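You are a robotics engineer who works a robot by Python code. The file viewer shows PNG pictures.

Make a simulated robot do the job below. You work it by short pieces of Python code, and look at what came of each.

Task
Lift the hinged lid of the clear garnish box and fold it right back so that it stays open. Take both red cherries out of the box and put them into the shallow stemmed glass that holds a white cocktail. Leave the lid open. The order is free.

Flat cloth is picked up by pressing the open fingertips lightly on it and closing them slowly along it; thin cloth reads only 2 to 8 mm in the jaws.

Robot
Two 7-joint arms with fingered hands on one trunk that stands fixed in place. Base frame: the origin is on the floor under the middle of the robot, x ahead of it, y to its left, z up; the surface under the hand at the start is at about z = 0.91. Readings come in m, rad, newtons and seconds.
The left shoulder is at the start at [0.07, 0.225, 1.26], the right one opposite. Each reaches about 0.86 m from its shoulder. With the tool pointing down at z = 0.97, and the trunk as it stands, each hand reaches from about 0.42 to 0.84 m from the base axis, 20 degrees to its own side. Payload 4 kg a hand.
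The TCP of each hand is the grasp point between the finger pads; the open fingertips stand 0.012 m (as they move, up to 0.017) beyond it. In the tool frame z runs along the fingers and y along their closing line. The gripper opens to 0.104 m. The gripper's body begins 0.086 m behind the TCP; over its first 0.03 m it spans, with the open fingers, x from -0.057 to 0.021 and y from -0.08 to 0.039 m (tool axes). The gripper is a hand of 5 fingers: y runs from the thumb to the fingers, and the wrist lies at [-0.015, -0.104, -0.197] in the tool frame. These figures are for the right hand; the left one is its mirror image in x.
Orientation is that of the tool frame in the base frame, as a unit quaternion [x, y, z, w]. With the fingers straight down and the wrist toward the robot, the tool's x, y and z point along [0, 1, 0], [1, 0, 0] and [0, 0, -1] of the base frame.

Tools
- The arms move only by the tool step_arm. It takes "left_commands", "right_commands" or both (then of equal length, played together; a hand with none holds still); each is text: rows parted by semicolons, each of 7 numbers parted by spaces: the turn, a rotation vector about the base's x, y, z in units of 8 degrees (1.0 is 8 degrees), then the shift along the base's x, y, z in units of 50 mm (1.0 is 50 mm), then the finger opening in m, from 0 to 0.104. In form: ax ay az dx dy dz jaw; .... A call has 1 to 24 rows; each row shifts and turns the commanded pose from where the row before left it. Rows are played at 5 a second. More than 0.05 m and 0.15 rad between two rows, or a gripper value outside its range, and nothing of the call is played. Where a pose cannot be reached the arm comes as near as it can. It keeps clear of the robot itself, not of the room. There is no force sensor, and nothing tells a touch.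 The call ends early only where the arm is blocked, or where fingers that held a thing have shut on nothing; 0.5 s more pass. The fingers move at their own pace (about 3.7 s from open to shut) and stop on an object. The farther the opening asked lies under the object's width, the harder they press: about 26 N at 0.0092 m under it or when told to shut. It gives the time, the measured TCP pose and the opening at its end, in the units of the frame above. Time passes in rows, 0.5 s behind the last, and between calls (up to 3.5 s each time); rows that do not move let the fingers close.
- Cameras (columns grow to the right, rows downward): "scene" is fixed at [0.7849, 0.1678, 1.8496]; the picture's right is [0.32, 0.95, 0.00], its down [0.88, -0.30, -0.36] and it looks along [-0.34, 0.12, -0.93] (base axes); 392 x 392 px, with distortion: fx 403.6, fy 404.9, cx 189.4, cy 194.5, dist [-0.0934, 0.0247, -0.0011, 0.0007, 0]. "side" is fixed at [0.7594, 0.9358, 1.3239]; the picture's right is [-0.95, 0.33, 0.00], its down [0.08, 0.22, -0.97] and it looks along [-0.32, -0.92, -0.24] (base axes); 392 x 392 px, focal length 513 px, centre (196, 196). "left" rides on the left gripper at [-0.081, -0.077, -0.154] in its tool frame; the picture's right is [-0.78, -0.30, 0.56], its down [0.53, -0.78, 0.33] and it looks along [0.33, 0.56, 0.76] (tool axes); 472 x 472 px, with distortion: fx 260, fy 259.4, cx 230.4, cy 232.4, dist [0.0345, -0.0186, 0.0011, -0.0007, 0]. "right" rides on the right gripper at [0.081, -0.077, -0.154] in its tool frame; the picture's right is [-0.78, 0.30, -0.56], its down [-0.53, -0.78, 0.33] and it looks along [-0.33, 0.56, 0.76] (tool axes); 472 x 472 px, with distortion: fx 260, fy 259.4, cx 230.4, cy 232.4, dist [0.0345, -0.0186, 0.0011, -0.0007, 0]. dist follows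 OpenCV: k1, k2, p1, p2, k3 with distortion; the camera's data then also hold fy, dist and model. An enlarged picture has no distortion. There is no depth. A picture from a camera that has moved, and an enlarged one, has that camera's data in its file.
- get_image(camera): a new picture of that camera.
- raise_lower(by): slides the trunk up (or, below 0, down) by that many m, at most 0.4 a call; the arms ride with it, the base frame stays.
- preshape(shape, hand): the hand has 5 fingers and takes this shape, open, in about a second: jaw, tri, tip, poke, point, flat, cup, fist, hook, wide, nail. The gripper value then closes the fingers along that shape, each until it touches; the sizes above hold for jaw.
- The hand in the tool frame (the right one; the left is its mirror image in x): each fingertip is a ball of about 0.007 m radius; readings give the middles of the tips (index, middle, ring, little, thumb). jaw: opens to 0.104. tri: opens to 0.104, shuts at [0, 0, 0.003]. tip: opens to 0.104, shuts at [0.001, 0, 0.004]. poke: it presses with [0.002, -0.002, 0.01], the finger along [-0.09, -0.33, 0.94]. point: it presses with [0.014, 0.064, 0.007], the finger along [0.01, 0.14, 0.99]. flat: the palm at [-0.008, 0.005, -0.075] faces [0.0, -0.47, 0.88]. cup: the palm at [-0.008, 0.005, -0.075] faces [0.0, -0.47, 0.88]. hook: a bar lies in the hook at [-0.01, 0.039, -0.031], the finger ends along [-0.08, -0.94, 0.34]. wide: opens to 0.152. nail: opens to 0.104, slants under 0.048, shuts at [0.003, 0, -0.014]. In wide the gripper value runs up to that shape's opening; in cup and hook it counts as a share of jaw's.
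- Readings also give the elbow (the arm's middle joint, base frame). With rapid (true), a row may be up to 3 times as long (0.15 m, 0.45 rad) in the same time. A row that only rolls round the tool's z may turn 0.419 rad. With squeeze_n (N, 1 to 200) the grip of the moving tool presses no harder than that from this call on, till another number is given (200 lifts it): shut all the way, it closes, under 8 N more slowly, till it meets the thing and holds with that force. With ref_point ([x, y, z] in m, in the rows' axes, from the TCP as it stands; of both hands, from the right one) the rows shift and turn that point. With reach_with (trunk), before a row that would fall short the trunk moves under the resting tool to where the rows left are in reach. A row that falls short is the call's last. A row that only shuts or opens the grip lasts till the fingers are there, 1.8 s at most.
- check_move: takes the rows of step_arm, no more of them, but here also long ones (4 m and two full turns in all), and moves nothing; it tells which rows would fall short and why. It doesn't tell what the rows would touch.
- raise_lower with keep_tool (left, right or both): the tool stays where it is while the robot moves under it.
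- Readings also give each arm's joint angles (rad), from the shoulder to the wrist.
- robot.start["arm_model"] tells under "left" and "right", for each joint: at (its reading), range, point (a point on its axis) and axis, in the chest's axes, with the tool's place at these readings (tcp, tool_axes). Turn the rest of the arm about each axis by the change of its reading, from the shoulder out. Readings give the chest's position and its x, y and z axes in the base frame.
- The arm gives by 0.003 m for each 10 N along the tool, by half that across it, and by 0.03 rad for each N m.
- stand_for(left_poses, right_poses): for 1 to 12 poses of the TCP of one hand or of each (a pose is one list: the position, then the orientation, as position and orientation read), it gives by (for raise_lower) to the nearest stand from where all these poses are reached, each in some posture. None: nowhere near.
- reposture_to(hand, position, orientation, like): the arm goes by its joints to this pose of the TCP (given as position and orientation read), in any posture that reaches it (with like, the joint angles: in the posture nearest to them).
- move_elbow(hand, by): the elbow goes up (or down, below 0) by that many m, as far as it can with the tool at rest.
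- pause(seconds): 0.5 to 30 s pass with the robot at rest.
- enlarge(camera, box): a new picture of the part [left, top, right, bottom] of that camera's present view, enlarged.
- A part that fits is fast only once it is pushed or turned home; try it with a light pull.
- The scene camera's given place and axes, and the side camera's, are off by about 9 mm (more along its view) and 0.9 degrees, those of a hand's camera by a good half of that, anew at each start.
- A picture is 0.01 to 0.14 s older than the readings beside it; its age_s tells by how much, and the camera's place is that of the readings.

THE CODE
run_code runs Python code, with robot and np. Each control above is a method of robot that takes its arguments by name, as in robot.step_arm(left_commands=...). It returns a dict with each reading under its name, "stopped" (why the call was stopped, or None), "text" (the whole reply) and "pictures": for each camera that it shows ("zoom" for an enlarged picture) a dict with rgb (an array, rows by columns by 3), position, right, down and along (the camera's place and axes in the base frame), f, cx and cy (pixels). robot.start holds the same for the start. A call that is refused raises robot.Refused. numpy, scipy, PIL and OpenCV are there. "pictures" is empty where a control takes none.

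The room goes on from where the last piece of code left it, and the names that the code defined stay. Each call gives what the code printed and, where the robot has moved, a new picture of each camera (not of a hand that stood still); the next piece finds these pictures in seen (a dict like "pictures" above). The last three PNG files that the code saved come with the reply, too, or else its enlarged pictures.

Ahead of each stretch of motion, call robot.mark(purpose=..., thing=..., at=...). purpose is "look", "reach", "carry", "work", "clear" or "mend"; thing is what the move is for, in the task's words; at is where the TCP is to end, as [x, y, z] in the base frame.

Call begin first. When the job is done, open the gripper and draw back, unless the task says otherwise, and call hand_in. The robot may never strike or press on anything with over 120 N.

Request:
begin()

```text
The code runs in /workdir/runs/start0.
time: 0.0
left_position: [0.4164, 0.4611, 1.3218]
left_orientation: [0.707, 0.707, 0.0, 0.0]
left_gripper_width: 0.1039
left_shape: jaw
left_fingertips: [[-0.0061, 0.0578, 0.0025], [0.011, 0.0591, 0.0043], [0.0277, 0.0598, -0.0003], [0.0433, 0.0572, -0.019], [0.0, -0.0592, 0.0016]]
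left_joint angles: [0.291, 1.81, 0.356, 1.778, 1.789, -1.517, 0.286]
left_elbow: [0.0609, 0.5449, 1.347]
right_position: [0.4889, 0.0044, 1.2986]
right_orientation: [0.707, 0.707, -0.001, 0.0]
right_gripper_width: 0.1037
right_shape: jaw
right_fingertips: [[0.0058, 0.0578, 0.0034], [-0.0114, 0.0592, 0.0038], [-0.0283, 0.0592, 0.0], [-0.0431, 0.0564, -0.0193], [-0.0001, -0.059, 0.0022]]
right_joint angles: [2.077, 0.319, -1.408, 1.726, -1.684, 1.707, -1.752]
right_elbow: [0.3489, -0.3102, 1.4198]
trunk travel left (down, up): [-0.755, 0.185]
chest position: [0.0004, 0.0, 1.2595]
chest axes: [[1.0, 0.0, -0.0002], [0.0, 1.0, -0.0002], [0.0002, 0.0002, 1.0]]
at 0 s; pictures: scene, right, left, side
```

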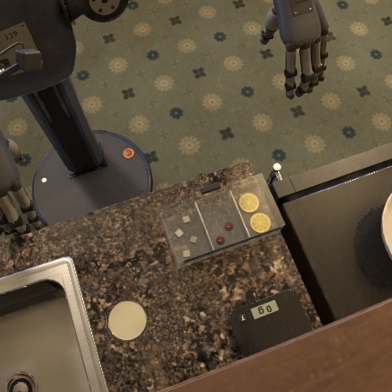

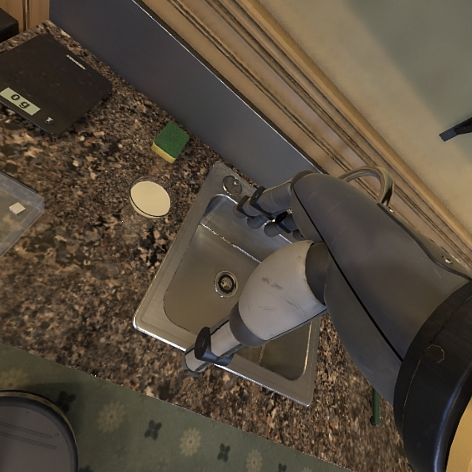

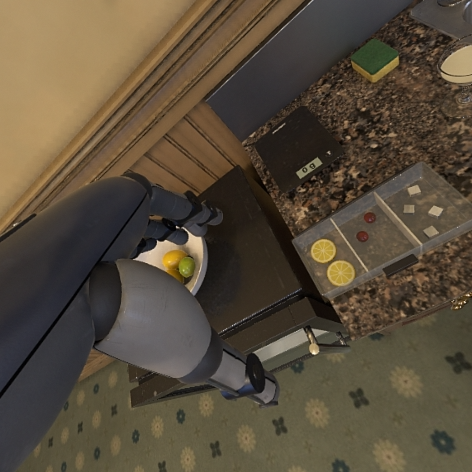

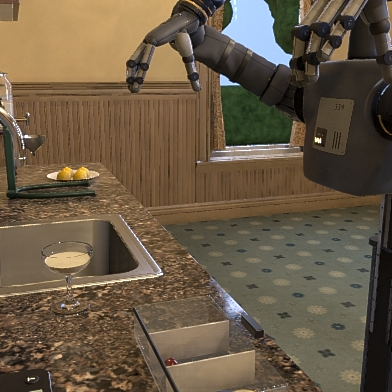

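```python
import json
print({k:(v if k not in('pictures',) else None) for k,v in robot.start.items()})
for k,p in robot.start['pictures'].items():
    print(k,{a:(b if a!='rgb' else b.shape) for a,b in p.items()})
z1=robot.enlarge(camera='scene',box=[150,150,300,300])
z2=robot.enlarge(camera='left',box=[280,130,472,322])
z3=robot.enlarge(camera='side',box=[120,230,282,392])
for z in (z1,z2,z3):
    print({a:(b if a!='rgb' else b.shape) for a,b in z['pictures']['zoom'].items()})
```

```text
{'stopped': None, 'text': 'time: 0.0\nleft_position: [0.4164, 0.4611, 1.3218]\nleft_orientation: [0.707, 0.707, 0.0, 0.0]\nleft_gripper_width: 0.1039\nleft_shape: jaw\nleft_fingertips: [[-0.0061, 0.0578, 0.0025], [0.011, 0.0591, 0.0043], [0.0277, 0.0598, -0.0003], [0.0433, 0.0572, -0.019], [0.0, -0.0592, 0.0016]]\nleft_joint angles: [0.291, 1.81, 0.356, 1.778, 1.789, -1.517, 0.286]\nleft_elbow: [0.0609, 0.5449, 1.347]\nright_position: [0.4889, 0.0044, 1.2986]\nright_orientation: [0.707, 0.707, -0.001, 0.0]\nright_gripper_width: 0.1037\nright_shape: jaw\nright_fingertips: [[0.0058, 0.0578, 0.0034], [-0.0114, 0.0592, 0.0038], [-0.0283, 0.0592, 0.0], [-0.0431, 0.0564, -0.0193], [-0.0001, -0.059, 0.0022]]\nright_joint angles: [2.077, 0.319, -1.408, 1.726, -1.684, 1.707, -1.752]\nright_elbow: [0.3489, -0.3102, 1.4198]\ntrunk travel left (down, up): [-0.755, 0.185]\nchest position: [0.0004, 0.0, 1.2595]\nchest axes: [[1.0, 0.0, -0.0002], [0.0, 1.0, -0.0002], [0.0002, 0.0002, 1.0]]', 'time': 0.0, 'left_position': [0.4164, 0.4611, 1.3218], 'left_orientation': [0.707, 0.707, 0.0, 0.0], 'left_gripper_width': 0.1039, 'left_shape': 'jaw', 'left_fingertips': [[-0.0061, 0.0578, 0.0025], [0.011, 0.0591, 0.0043], [0.0277, 0.0598, -0.0003], [0.0433, 0.0572, -0.019], [0.0, -0.0592, 0.0016]], 'left_joint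 angles': [0.291, 1.81, 0.356, 1.778, 1.789, -1.517, 0.286], 'left_elbow': [0.0609, 0.5449, 1.347], 'right_position': [0.4889, 0.0044, 1.2986], 'right_orientation': [0.707, 0.707, -0.001, 0.0], 'right_gripper_width': 0.1037, 'right_shape': 'jaw', 'right_fingertips': [[0.0058, 0.0578, 0.0034], [-0.0114, 0.0592, 0.0038], [-0.0283, 0.0592, 0.0], [-0.0431, 0.0564, -0.0193], [-0.0001, -0.059, 0.0022]], 'right_joint angles': [2.077, 0.319, -1.408, 1.726, -1.684, 1.707, -1.752], 'right_elbow': [0.3489, -0.3102, 1.4198], 'trunk travel left (down, up)': [-0.755, 0.185], 'chest position': [0.0004, 0.0, 1.2595], 'chest axes': [[1.0, 0.0, -0.0002], [0.0, 1.0, -0.0002], [0.0002, 0.0002, 1.0]], 'pictures': None, 'arm_model': {'left': {'at': [0.29164, 1.80973, 0.3557, 1.77884, 1.78826, -1.51739, 0.28571], 'range': [[-1.15192, 2.96706], [-0.40143, 2.56563], [-2.56563, 2.56563], [0.03491, 2.51327], [-2.86234, 2.86234], [-2.00713, 2.00713], [-3.00197, 3.00197]], 'point': [[0.0698, 0.1548, 0.0001], [0.0698, 0.2248, 0.0001], [0.0631, 0.3209, 0.0226], [0.0634, 0.5437, 0.0868], [0.1444, 0.5345, 0.1467], [0.3125, 0.4752, 0.2593], [0.3456, 0.4752, 0.2154]], 'axis': [[0.0, -1.0, -0.0002], [0.9577, -0.0001, 0.2876], [0.0681, -0.9716, -0.2268], [0.5955, 0.2219, -0.7721], [-0.7972, 0.2814, -0.5341], [-0.2249, -0.9595, -0.1698], [-0.602, -0.0002, 0.7985]], 'slides': [False, False, False, False, False, False, False], 'tcp': [0.417, 0.4602, 0.0621], 'tool_axes': [[-0.0002, 1.0, 0.0001], [1.0, 0.0002, 0.0002], [0.0002, 0.0001, -1.0]]}, 'right': {'at': [2.07729, 0.31852, -1.40848, 1.72648, -1.68424, 1.70746, -1.75214], 'range': [[-1.15192, 2.96706], [-0.40143, 2.56563], [-2.56563, 2.56563], [0.03491, 2.51327], [-2.86234, 2.86234], [-2.00713, 2.00713], [-3.00197, 3.00197]], 'point': [[0.0698, -0.1552, 0.0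], [0.0698, -0.2252, 0.0], [0.152, -0.2563, 0.0456], [0.3477, -0.3099, 0.1579], [0.3707, -0.2165, 0.1894], [0.3835, -0.0111, 0.2351], [0.4166, -0.0111, 0.1911]], 'axis': [[0.0, -1.0, -0.0002], [0.4852, 0.0002, -0.8744], [0.8304, -0.3133, 0.4607], [-0.5231, -0.1537, 0.8383], [0.0608, 0.9744, 0.2166], [-0.7855, 0.1806, -0.592], [0.6019, 0.0001, -0.7986]], 'slides': [False, False, False, False, False, False, False], 'tcp': [0.488, 0.0039, 0.0378], 'tool_axes': [[0.0001, 1.0, 0.0002], [1.0, -0.0001, 0.0001], [0.0001, 0.0002, -1.0]]}}}
scene {'position': array([0.7849, 0.1678, 1.8496]), 'right': array([0.3208, 0.9471, 0.    ]), 'down': array([ 0.8834, -0.2992, -0.3607]), 'along': array([-0.3417,  0.1157, -0.9327]), 'f': 403.6, 'cx': 189.4, 'cy': 194.5, 'fy': 404.9, 'dist': array([-0.0934,  0.0247, -0.0011,  0.0007,  0.    ]), 'model': 'radial', 'age_s': 0.114, 'rgb': (392, 392, 3)}
right {'position': array([0.4116, 0.0858, 1.4537]), 'right': array([ 0.2958, -0.7763,  0.5567]), 'down': array([-0.7763, -0.535 , -0.3336]), 'along': array([ 0.5568, -0.3334, -0.7608]), 'f': 260.0, 'cx': 230.4, 'cy': 232.4, 'fy': 259.4, 'dist': array([ 0.0345, -0.0186,  0.0011, -0.0007,  0.    ]), 'model': 'radial', 'age_s': 0.093, 'rgb': (472, 472, 3)}
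left {'position': array([0.3407, 0.3811, 1.4754]), 'right': array([-0.2953, -0.7764, -0.5567]), 'down': array([-0.7774,  0.534 , -0.3323]), 'along': array([ 0.5553,  0.3347, -0.7613]), 'f': 260.0, 'cx': 230.4, 'cy': 232.4, 'fy': 259.4, 'dist': array([ 0.0345, -0.0186,  0.0011, -0.0007,  0.    ]), 'model': 'radial', 'age_s': 0.115, 'rgb': (472, 472, 3)}
side {'position': array([0.7594, 0.9358, 1.3239]), 'right': array([-0.9457,  0.3251,  0.    ]), 'down': array([ 0.0772,  0.2245, -0.9714]), 'along': array([-0.3158, -0.9186, -0.2374]), 'f': 513.0, 'cx': 196.0, 'cy': 196.0, 'age_s': 0.106, 'rgb': (392, 392, 3)}
{'position': array([0.7849, 0.1678, 1.8496]), 'right': array([0.3208, 0.9471, 0.    ]), 'down': array([ 0.8834, -0.2992, -0.3607]), 'along': array([-0.3417,  0.1157, -0.9327]), 'f': 1042.5, 'cx': 102.5, 'cy': 115.9, 'age_s': 0.114, 'rgb': (392, 392, 3)}
{'position': array([0.3407, 0.3811, 1.4754]), 'right': array([-0.2953, -0.7764, -0.5567]), 'down': array([-0.7774,  0.534 , -0.3323]), 'along': array([ 0.5553,  0.3347, -0.7613]), 'f': 641.0, 'cx': -119.0, 'cy': 251.8, 'age_s': 0.115, 'rgb': (472, 472, 3)}
{'position': array([0.7594, 0.9358, 1.3239]), 'right': array([-0.9457,  0.3251,  0.    ]), 'down': array([ 0.0772,  0.2245, -0.9714]), 'along': array([-0.3158, -0.9186, -0.2374]), 'f': 1241.3, 'cx': 183.9, 'cy': -82.3, 'age_s': 0.106, 'rgb': (392, 392, 3)}
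at 0 s; pictures: 002_zoom.png, 003_zoom.png, 004_zoom.png
```

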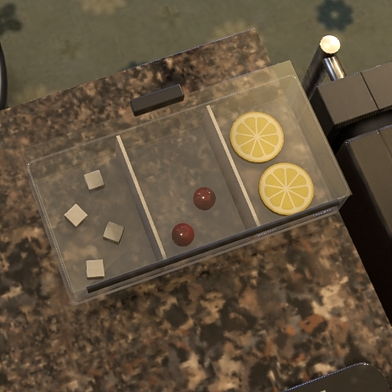

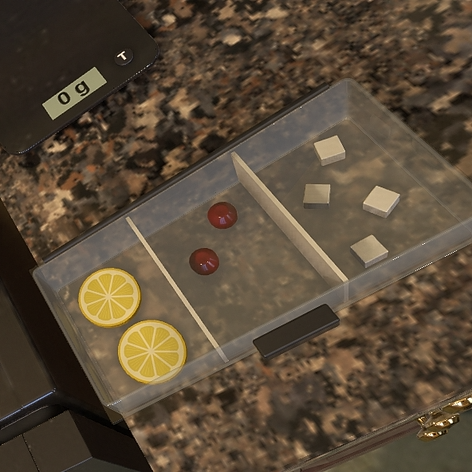

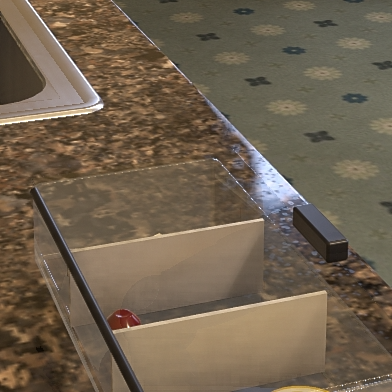

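```python
import cv2
from PIL import Image, ImageDraw
from scipy.spatial.transform import Rotation as R
def ray(p,u,v):
    fx=p['f'];fy=p.get('fy',fx)
    if 'dist' in p:
        K=np.array([[fx,0,p['cx']],[0,fy,p['cy']],[0,0,1.]])
        x,y=cv2.undistortPoints(np.array([[[u,v]]],float),K,np.array(p['dist'],float))[0,0]
    else:
        x=(u-p['cx'])/fx;y=(v-p['cy'])/fy
    d=np.array(p['along'])+x*np.array(p['right'])+y*np.array(p['down'])
    return np.array(p['position'],float),d/np.linalg.norm(d)
def proj(p,P):
    P=np.atleast_2d(P)-np.array(p['position'])
    c=np.stack([P@p['right'],P@p['down'],P@p['along']],1)
    fx=p['f'];fy=p.get('fy',fx)
    K=np.array([[fx,0,p['cx']],[0,fy,p['cy']],[0,0,1.]])
    uv,_=cv2.projectPoints(c,np.zeros(3),np.zeros(3),K,np.array(p.get('dist',np.zeros(5)),float))
    return uv[:,0]
def onz(p,u,v,z):
    o,d=ray(p,u,v);return o+d*(z-o[2])/d[2]
def tri(*obs):
    A=np.zeros((3,3));b=np.zeros(3);rs=[]
    for p,u,v in obs:
        o,d=ray(p,u,v);M=np.eye(3)-np.outer(d,d);A+=M;b+=M@o;rs.append((o,M))
    X=np.linalg.solve(A,b)
    return X,[round(float(np.linalg.norm(M@(X-o))),4) for o,M in rs]
def zoom(cam,box,name=None,scale=2):
    p=robot.enlarge(camera=cam,box=box)['pictures']['zoom']
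    if name:
        im=Image.fromarray(p['rgb']);im=im.resize((im.width*scale,im.height*scale),Image.LANCZOS);im.save(name)
    return p
np.set_printoptions(precision=4,suppress=True)
S1=zoom('scene',[155,155,295,295],'a.png')
L1=zoom('left',[280,130,472,322],'b.png')
D1=zoom('side',[120,252,280,392],'c.png')
for z in (S1,L1,D1): print({a:(b if a!='rgb' else b.shape) for a,b in z.items()})
```

```text
{'position': array([0.7849, 0.1678, 1.8496]), 'right': array([0.3208, 0.9471, 0.    ]), 'down': array([ 0.8834, -0.2992, -0.3607]), 'along': array([-0.3417,  0.1157, -0.9327]), 'f': 1117.5, 'cx': 95.9, 'cy': 110.3, 'age_s': 0.114, 'rgb': (392, 392, 3)}
{'position': array([0.3407, 0.3811, 1.4754]), 'right': array([-0.2953, -0.7764, -0.5567]), 'down': array([-0.7774,  0.534 , -0.3323]), 'along': array([ 0.5553,  0.3347, -0.7613]), 'f': 641.0, 'cx': -119.0, 'cy': 251.8, 'age_s': 0.115, 'rgb': (472, 472, 3)}
{'position': array([0.7594, 0.9358, 1.3239]), 'right': array([-0.9457,  0.3251,  0.    ]), 'down': array([ 0.0772,  0.2245, -0.9714]), 'along': array([-0.3158, -0.9186, -0.2374]), 'f': 1256.8, 'cx': 186.2, 'cy': -88.2, 'age_s': 0.106, 'rgb': (392, 392, 3)}
at 0 s; pictures: a.png, b.png, c.png
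```

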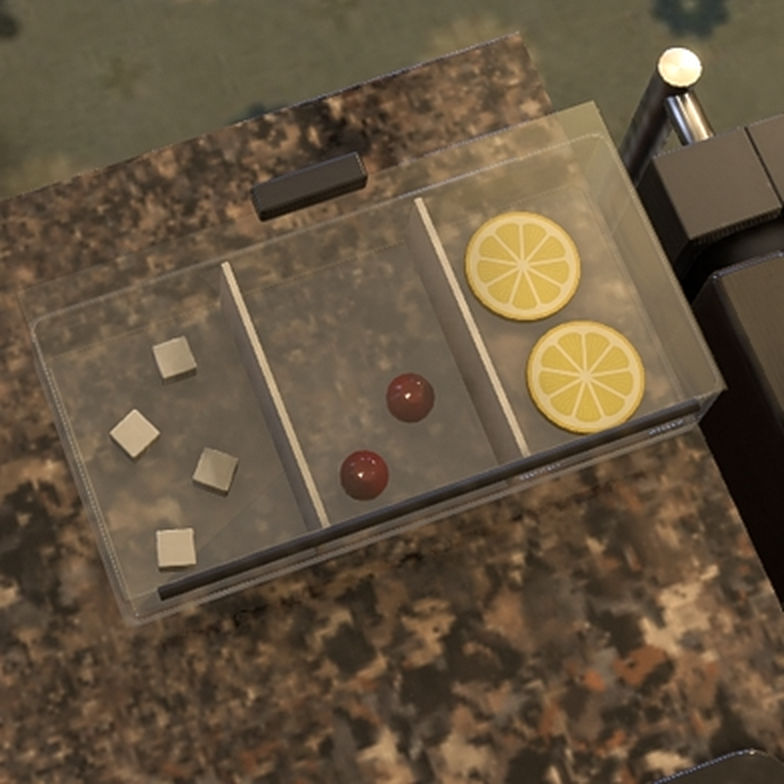

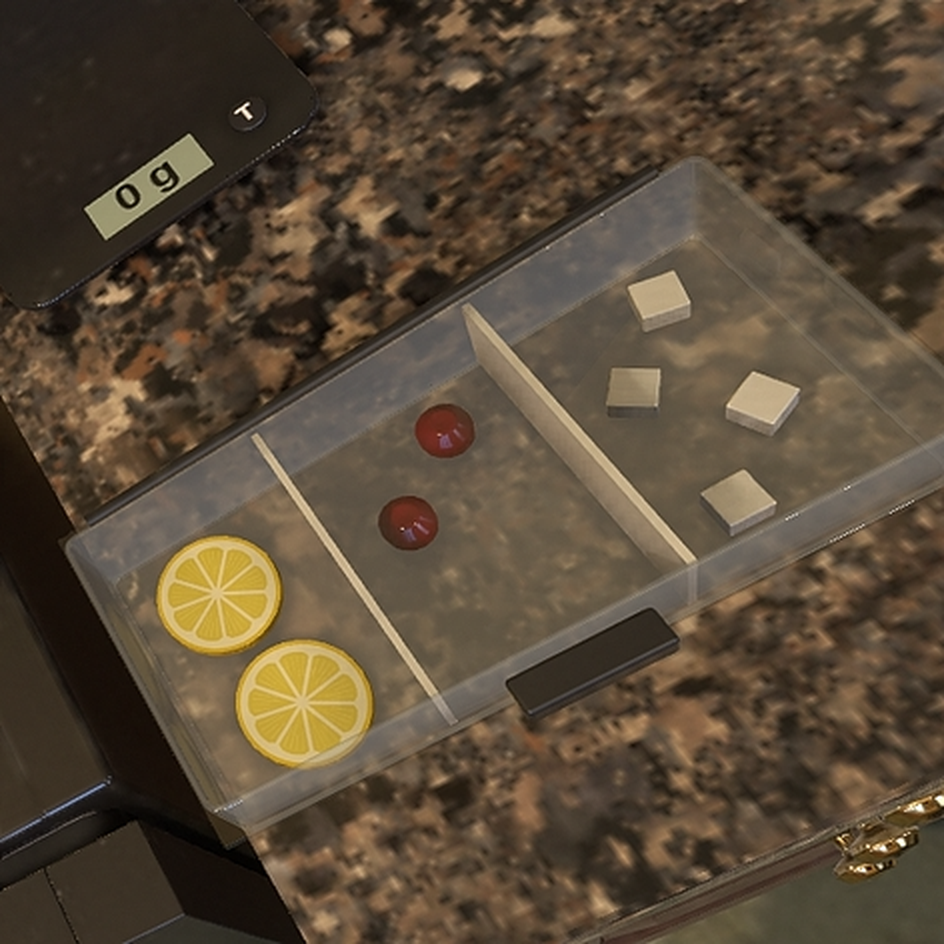

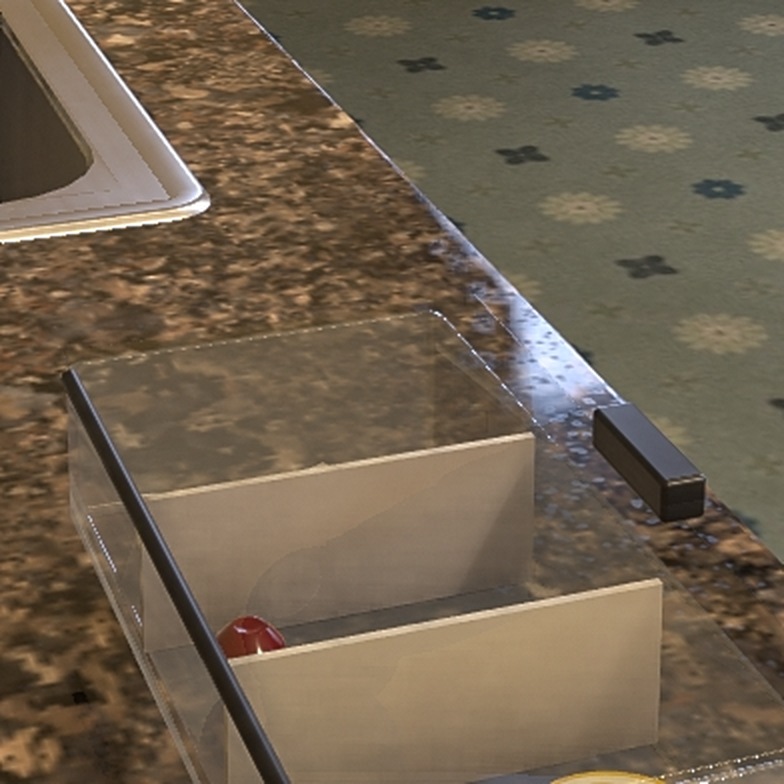

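```python
h=lambda u,v:((u+.5)/2-.5,(v+.5)/2-.5)
pts={
'chA':[(S1,410,397),(L1,408,522)],
'chB':[(S1,364,475),(L1,444,430)],
'd1n':[(S1,226,264),(L1,692,563),(D1,532,434)],
'd2n':[(S1,419,199),(L1,453,720),(D1,660,581)],
'd1f':[(L1,467,306),(D1,140,497)],
'd2f':[(L1,256,436),(D1,228,660)],
's1':[(S1,174,357),(L1,738,497)],
's2':[(S1,134,433),(L1,762,398)],
's3':[(S1,215,469),(L1,634,385)],
's4':[(S1,175,547),(L1,658,295)],
'le1':[(S1,522,265),(L1,303,702)],
'le2':[(S1,585,376),(L1,218,594)],
't_fr':[(S1,261,213),(L1,653,608),(D1,594,409)],
't_fl':[(S1,367,178),(L1,506,681),(D1,666,484)],
't_nl':[(S1,358,152),(L1,530,713),(D1,704,478)],
't_nr':[(S1,252,187),(L1,679,638),(D1,632,403)],
'h_r':[(S1,160,595),(L1,657,173),(D1,68,373)],
'h_l':[(S1,700,405),(L1,88,521)],
}
for k,o in pts.items():
    print(k,*tri(*[(p,*h(u,v)) for p,u,v in o]))
S2=zoom('scene',[60,240,200,380],'a.png')
R2=zoom('right',[0,140,200,340],'b.png')
D2=zoom('side',[20,190,180,350],'c.png')
```

```text
chA [0.5516 0.3512 0.9137] [0.004, 0.004]
chB [0.5783 0.3192 0.9157] [0.0035, 0.0035]
d1n [0.48   0.2872 0.9563] [0.0014, 0.0063, 0.0052]
d2n [0.4748 0.3769 0.9528] [0.0035, 0.0121, 0.0094]
d1f [0.6052 0.2905 0.9598] [0.004, 0.004]
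d2f [0.6042 0.383  0.9616] [0.0046, 0.0046]
s1 [0.4998 0.2568 0.9117] [0.001, 0.001]
s2 [0.5276 0.2291 0.9139] [0.0008, 0.0008]
s3 [0.555  0.2575 0.9169] [0.0015, 0.0015]
s4 [0.582  0.2301 0.9184] [0.0013, 0.0013]
le1 [0.5079 0.4244 0.9052] [0.0059, 0.0059]
le2 [0.5664 0.4305 0.9101] [0.0063, 0.0063]
t_fr [0.4684 0.3071 0.9723] [0.002, 0.0066, 0.0052]
t_fl [0.4681 0.3563 0.9728] [0.0033, 0.0075, 0.0051]
t_nl [0.4557 0.3563 0.9726] [0.0028, 0.0075, 0.0056]
t_nr [0.4561 0.3072 0.9724] [0.0018, 0.0063, 0.005]
h_r [0.6089 0.2136 0.9643] [0.0011, 0.0037, 0.0045]
h_l [0.6049 0.4568 0.9615] [0.0063, 0.0063]
at 0 s; pictures: a.png, b.png, c.png
```

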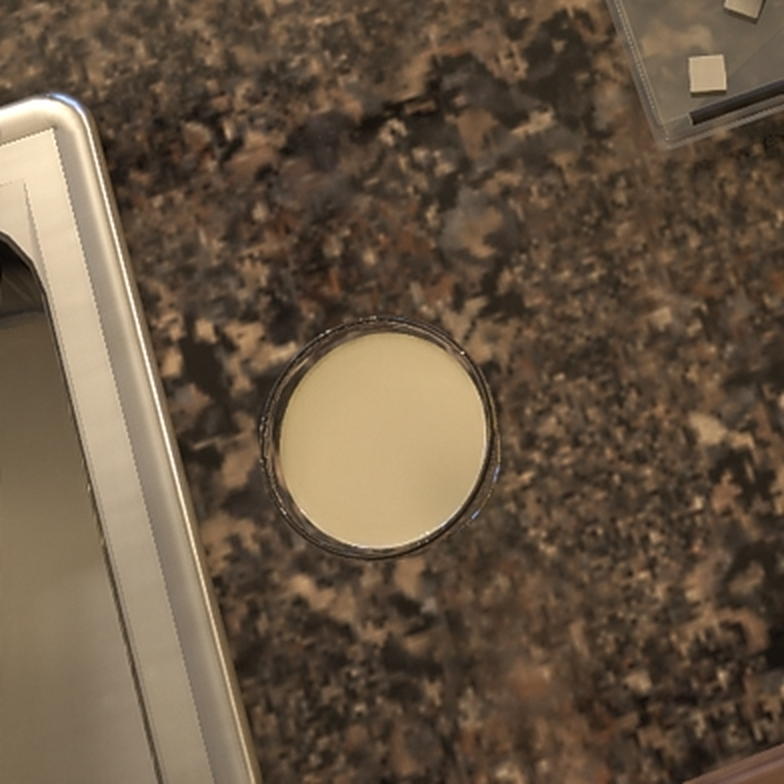

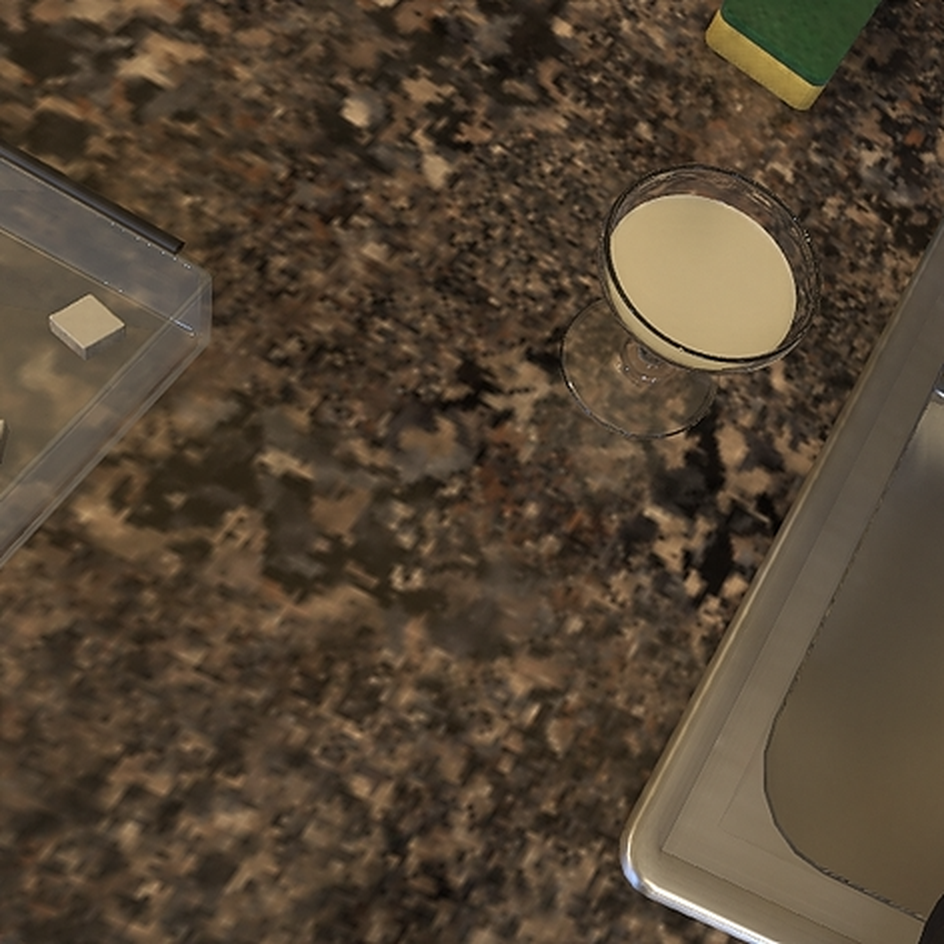

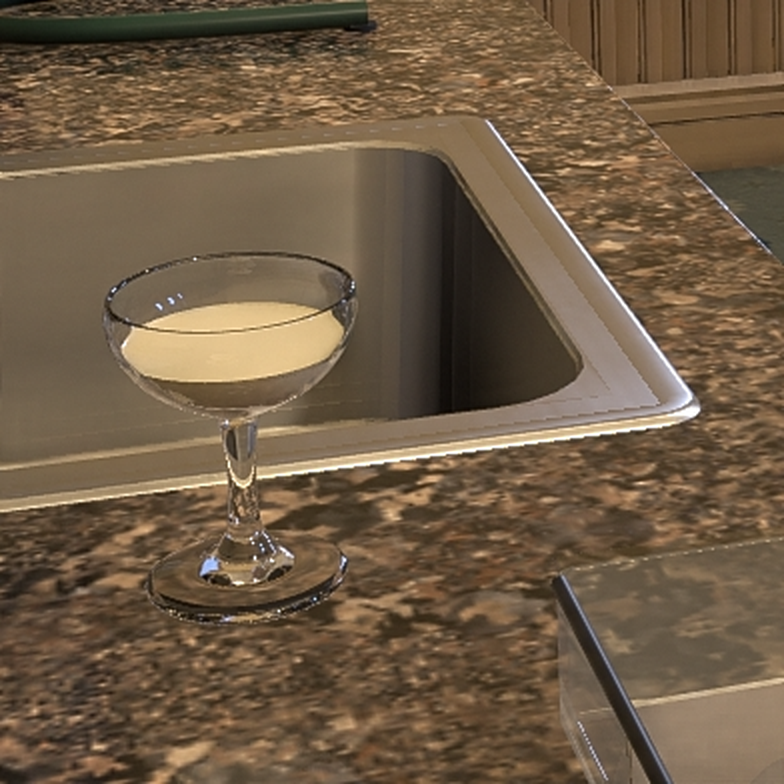

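```python
st=robot.start
def tips(r,hand):
    Rm=R.from_quat(r[hand+'_orientation']).as_matrix()
    return np.array(r[hand+'_position'])+np.array(r[hand+'_fingertips'])@Rm.T
def show(p,P,name,scale=2,rad=None,lines=None):
    im=Image.fromarray(p['rgb']);im=im.resize((im.width*scale,im.height*scale),Image.LANCZOS)
    d=ImageDraw.Draw(im)
    if P is not None and len(P):
        P=np.atleast_2d(P)
        for X,(u,v) in zip(P,proj(p,P)):
            u=(u+.5)*scale-.5;v=(v+.5)*scale-.5
            dep=(X-p['position'])@p['along']
            if dep<=0: continue
            r=2 if rad is None else rad*p['f']*scale/dep
            d.ellipse([u-r,v-r,u+r,v+r],outline=(0,255,0));d.point((u,v),fill=(255,0,0))
    for L in (lines or []):
        uv=(proj(p,np.array(L))+.5)*scale-.5
        d.line([tuple(x) for x in uv],fill=(0,255,255))
    im.save(name)
S3=zoom('scene',[250,10,345,105]);show(S3,tips(st,'left'),'a.png',rad=.007)
D3=zoom('side',[115,5,215,105]);show(D3,tips(st,'right'),'b.png',rad=.007)
D4=zoom('side',[280,0,392,112]);show(D4,tips(st,'left'),'c.png',rad=.007)
```

```text
at 0 s; pictures: a.png, b.png, c.png
```

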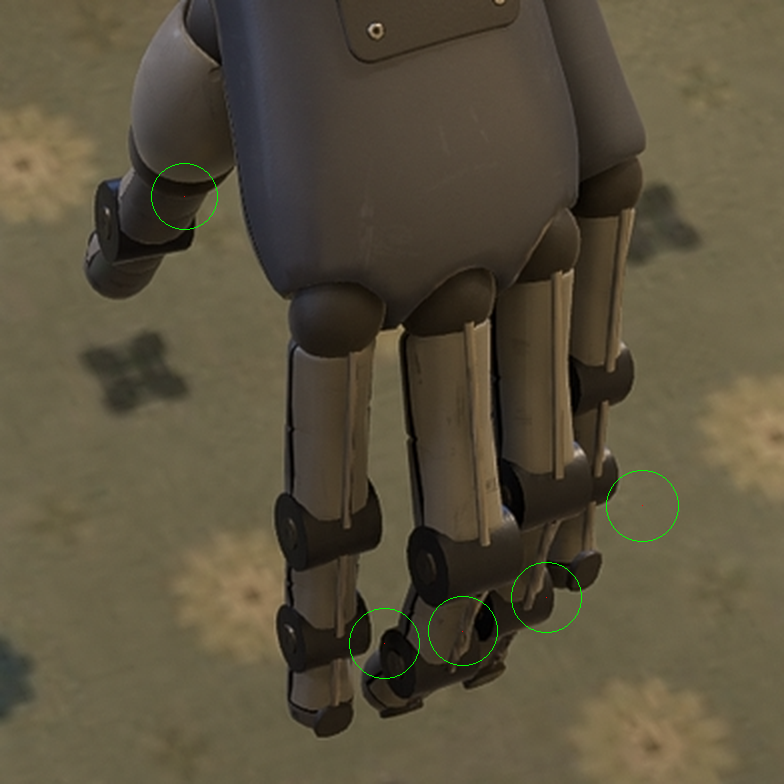

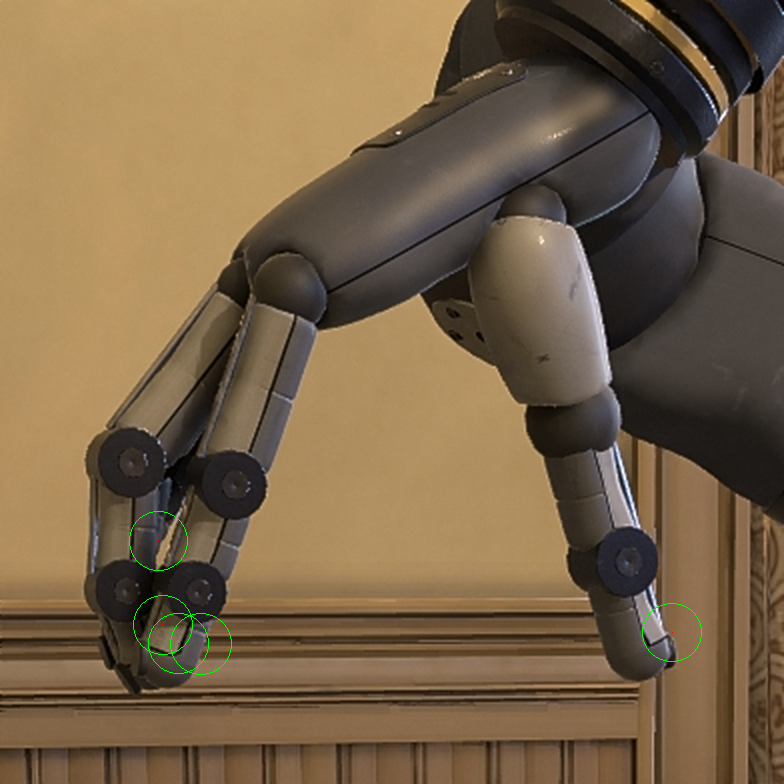

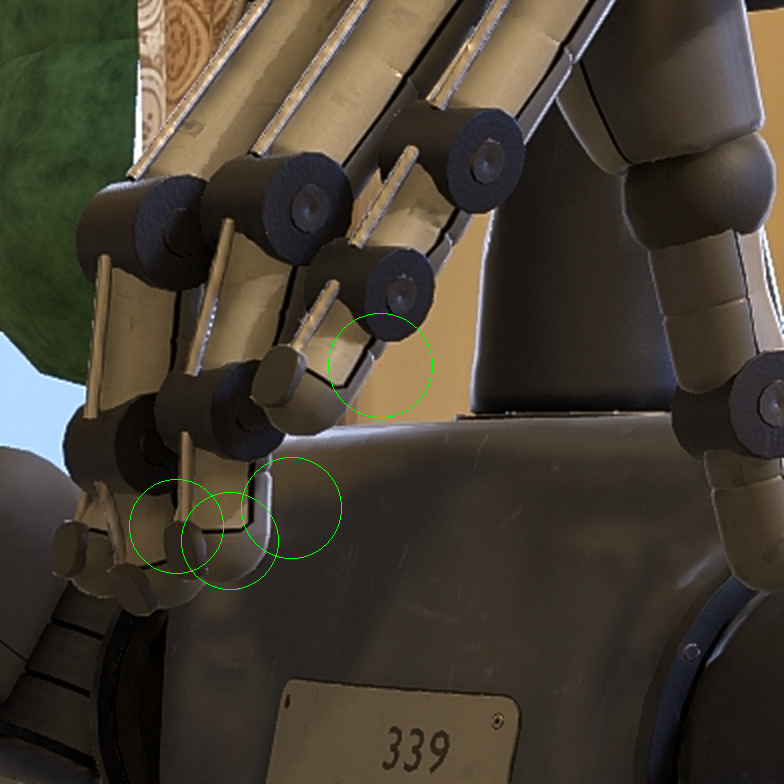

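```python
L3=zoom('left',[130,160,250,280]);show(L3,tips(st,'left'),'a.png',rad=.007)
L4=zoom('left',[200,320,320,440]);show(L4,tips(st,'left'),'b.png',rad=.007)
show(st['pictures']['left'],tips(st,'left'),'c.png',rad=.007)
```

```text
at 0 s; pictures: a.png, b.png, c.png
```

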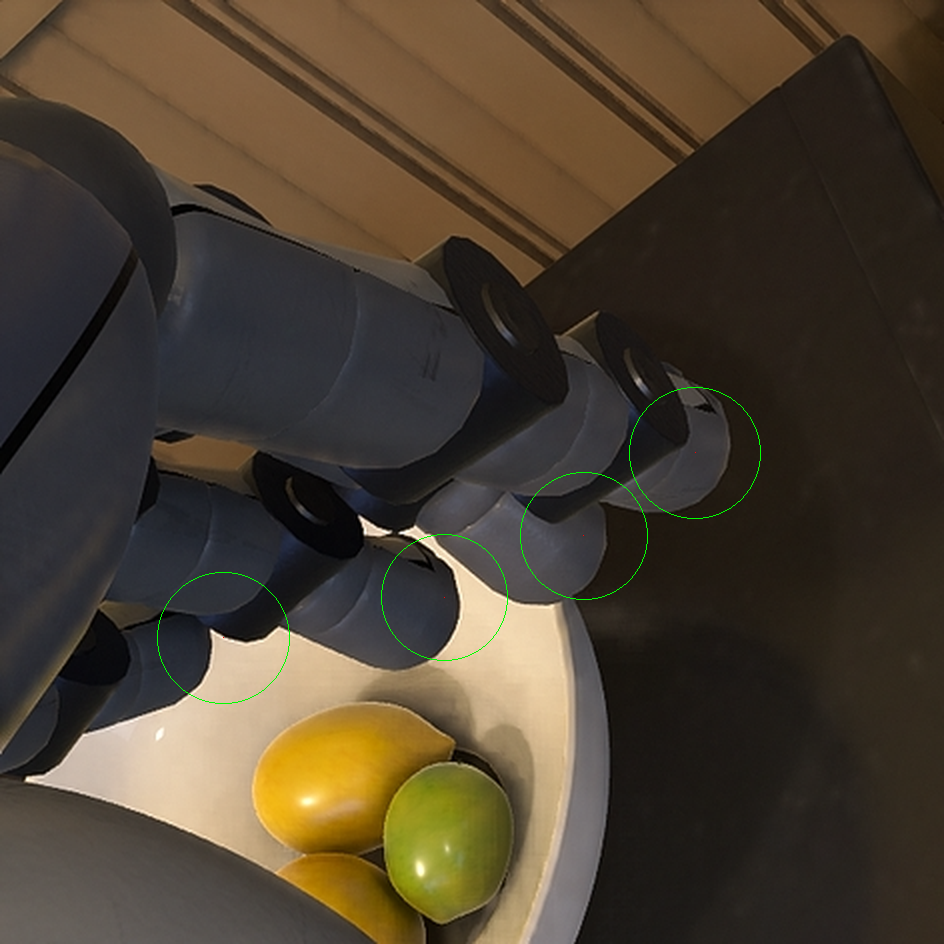

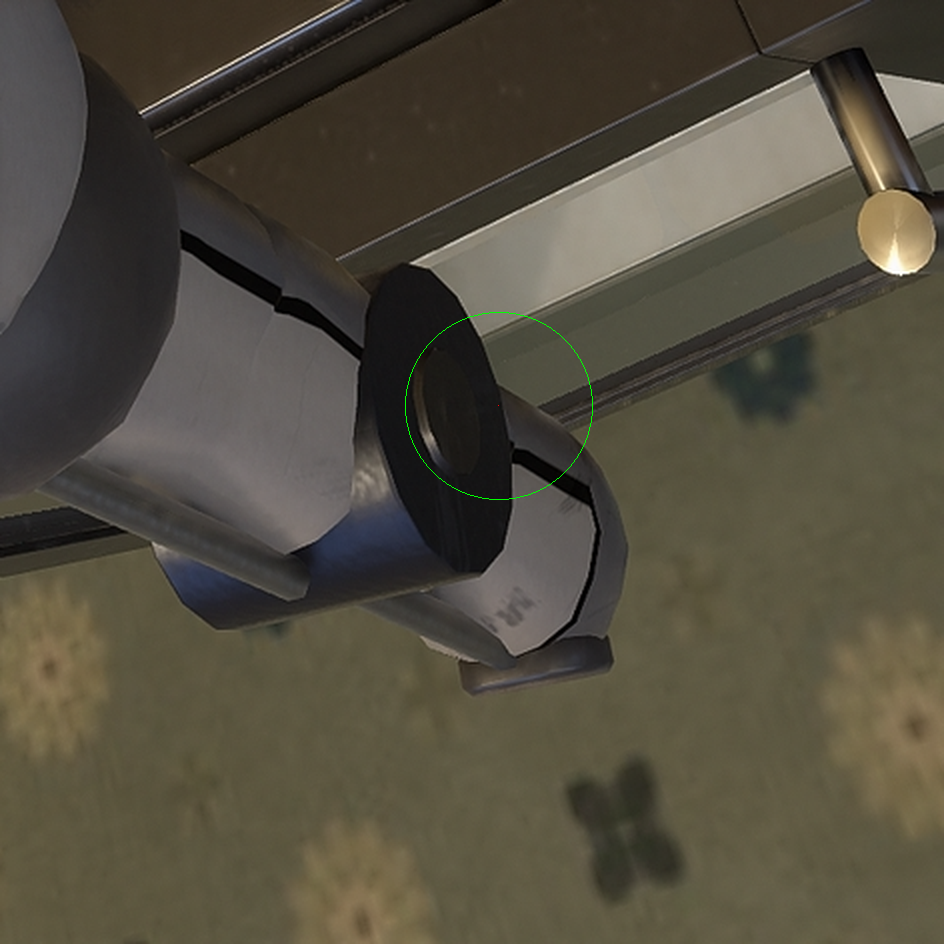

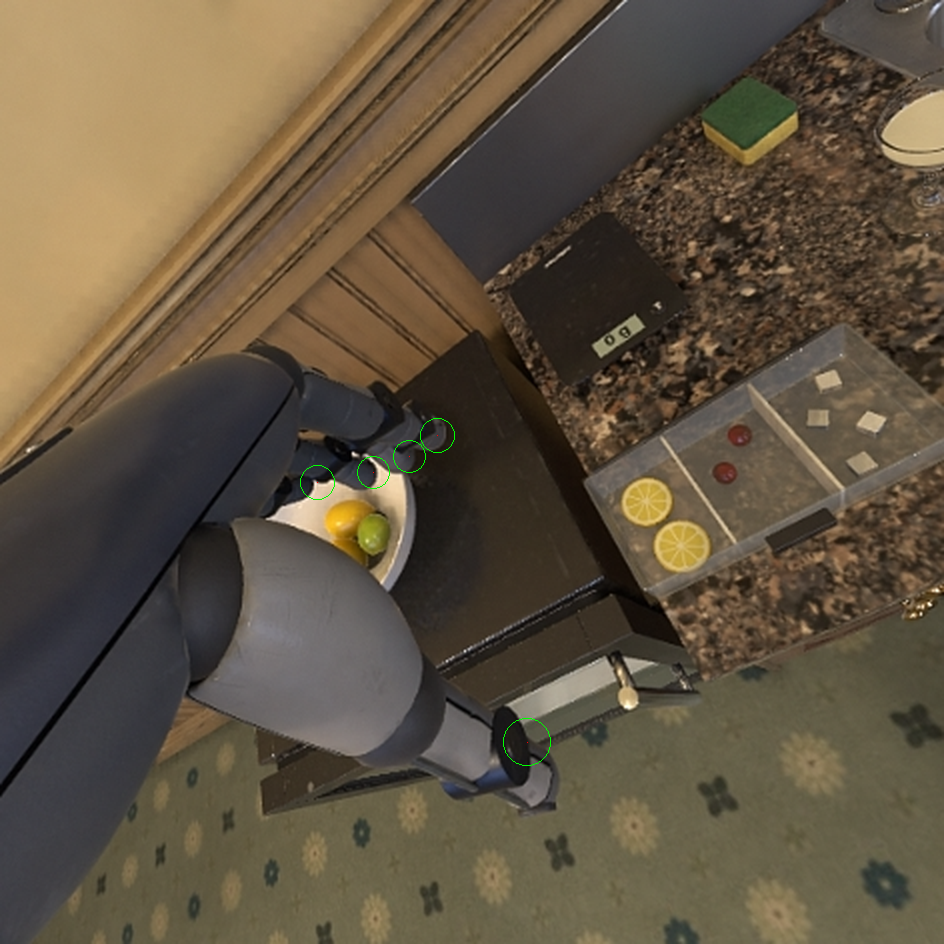

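```python
R3=zoom('right',[220,160,340,280]);show(R3,tips(st,'right'),'a.png',rad=.007)
R4=zoom('right',[150,290,270,410]);show(R4,tips(st,'right'),'b.png',rad=.007)
def warp(p,z,x0,x1,y0,y1,res=0.001):
    xs=np.arange(x0,x1,res);ys=np.arange(y0,y1,res)
    X,Y=np.meshgrid(xs,ys,indexing='ij')
    P=np.stack([X.ravel(),Y.ravel(),np.full(X.size,z)],1)
    uv=proj(p,P).reshape(len(xs),len(ys),2).astype(np.float32)
    return cv2.remap(p['rgb'],uv[...,0],uv[...,1],cv2.INTER_CUBIC)
P0=st['pictures']
ws=[warp(P0[c],.91,.35,.95,-.1,.55) for c in ('scene','left','right','side')]
Image.fromarray(np.vstack([np.hstack(ws[:2]),np.hstack(ws[2:])])).save('c.png')
```

```text
at 0 s; pictures: a.png, b.png, c.png
```

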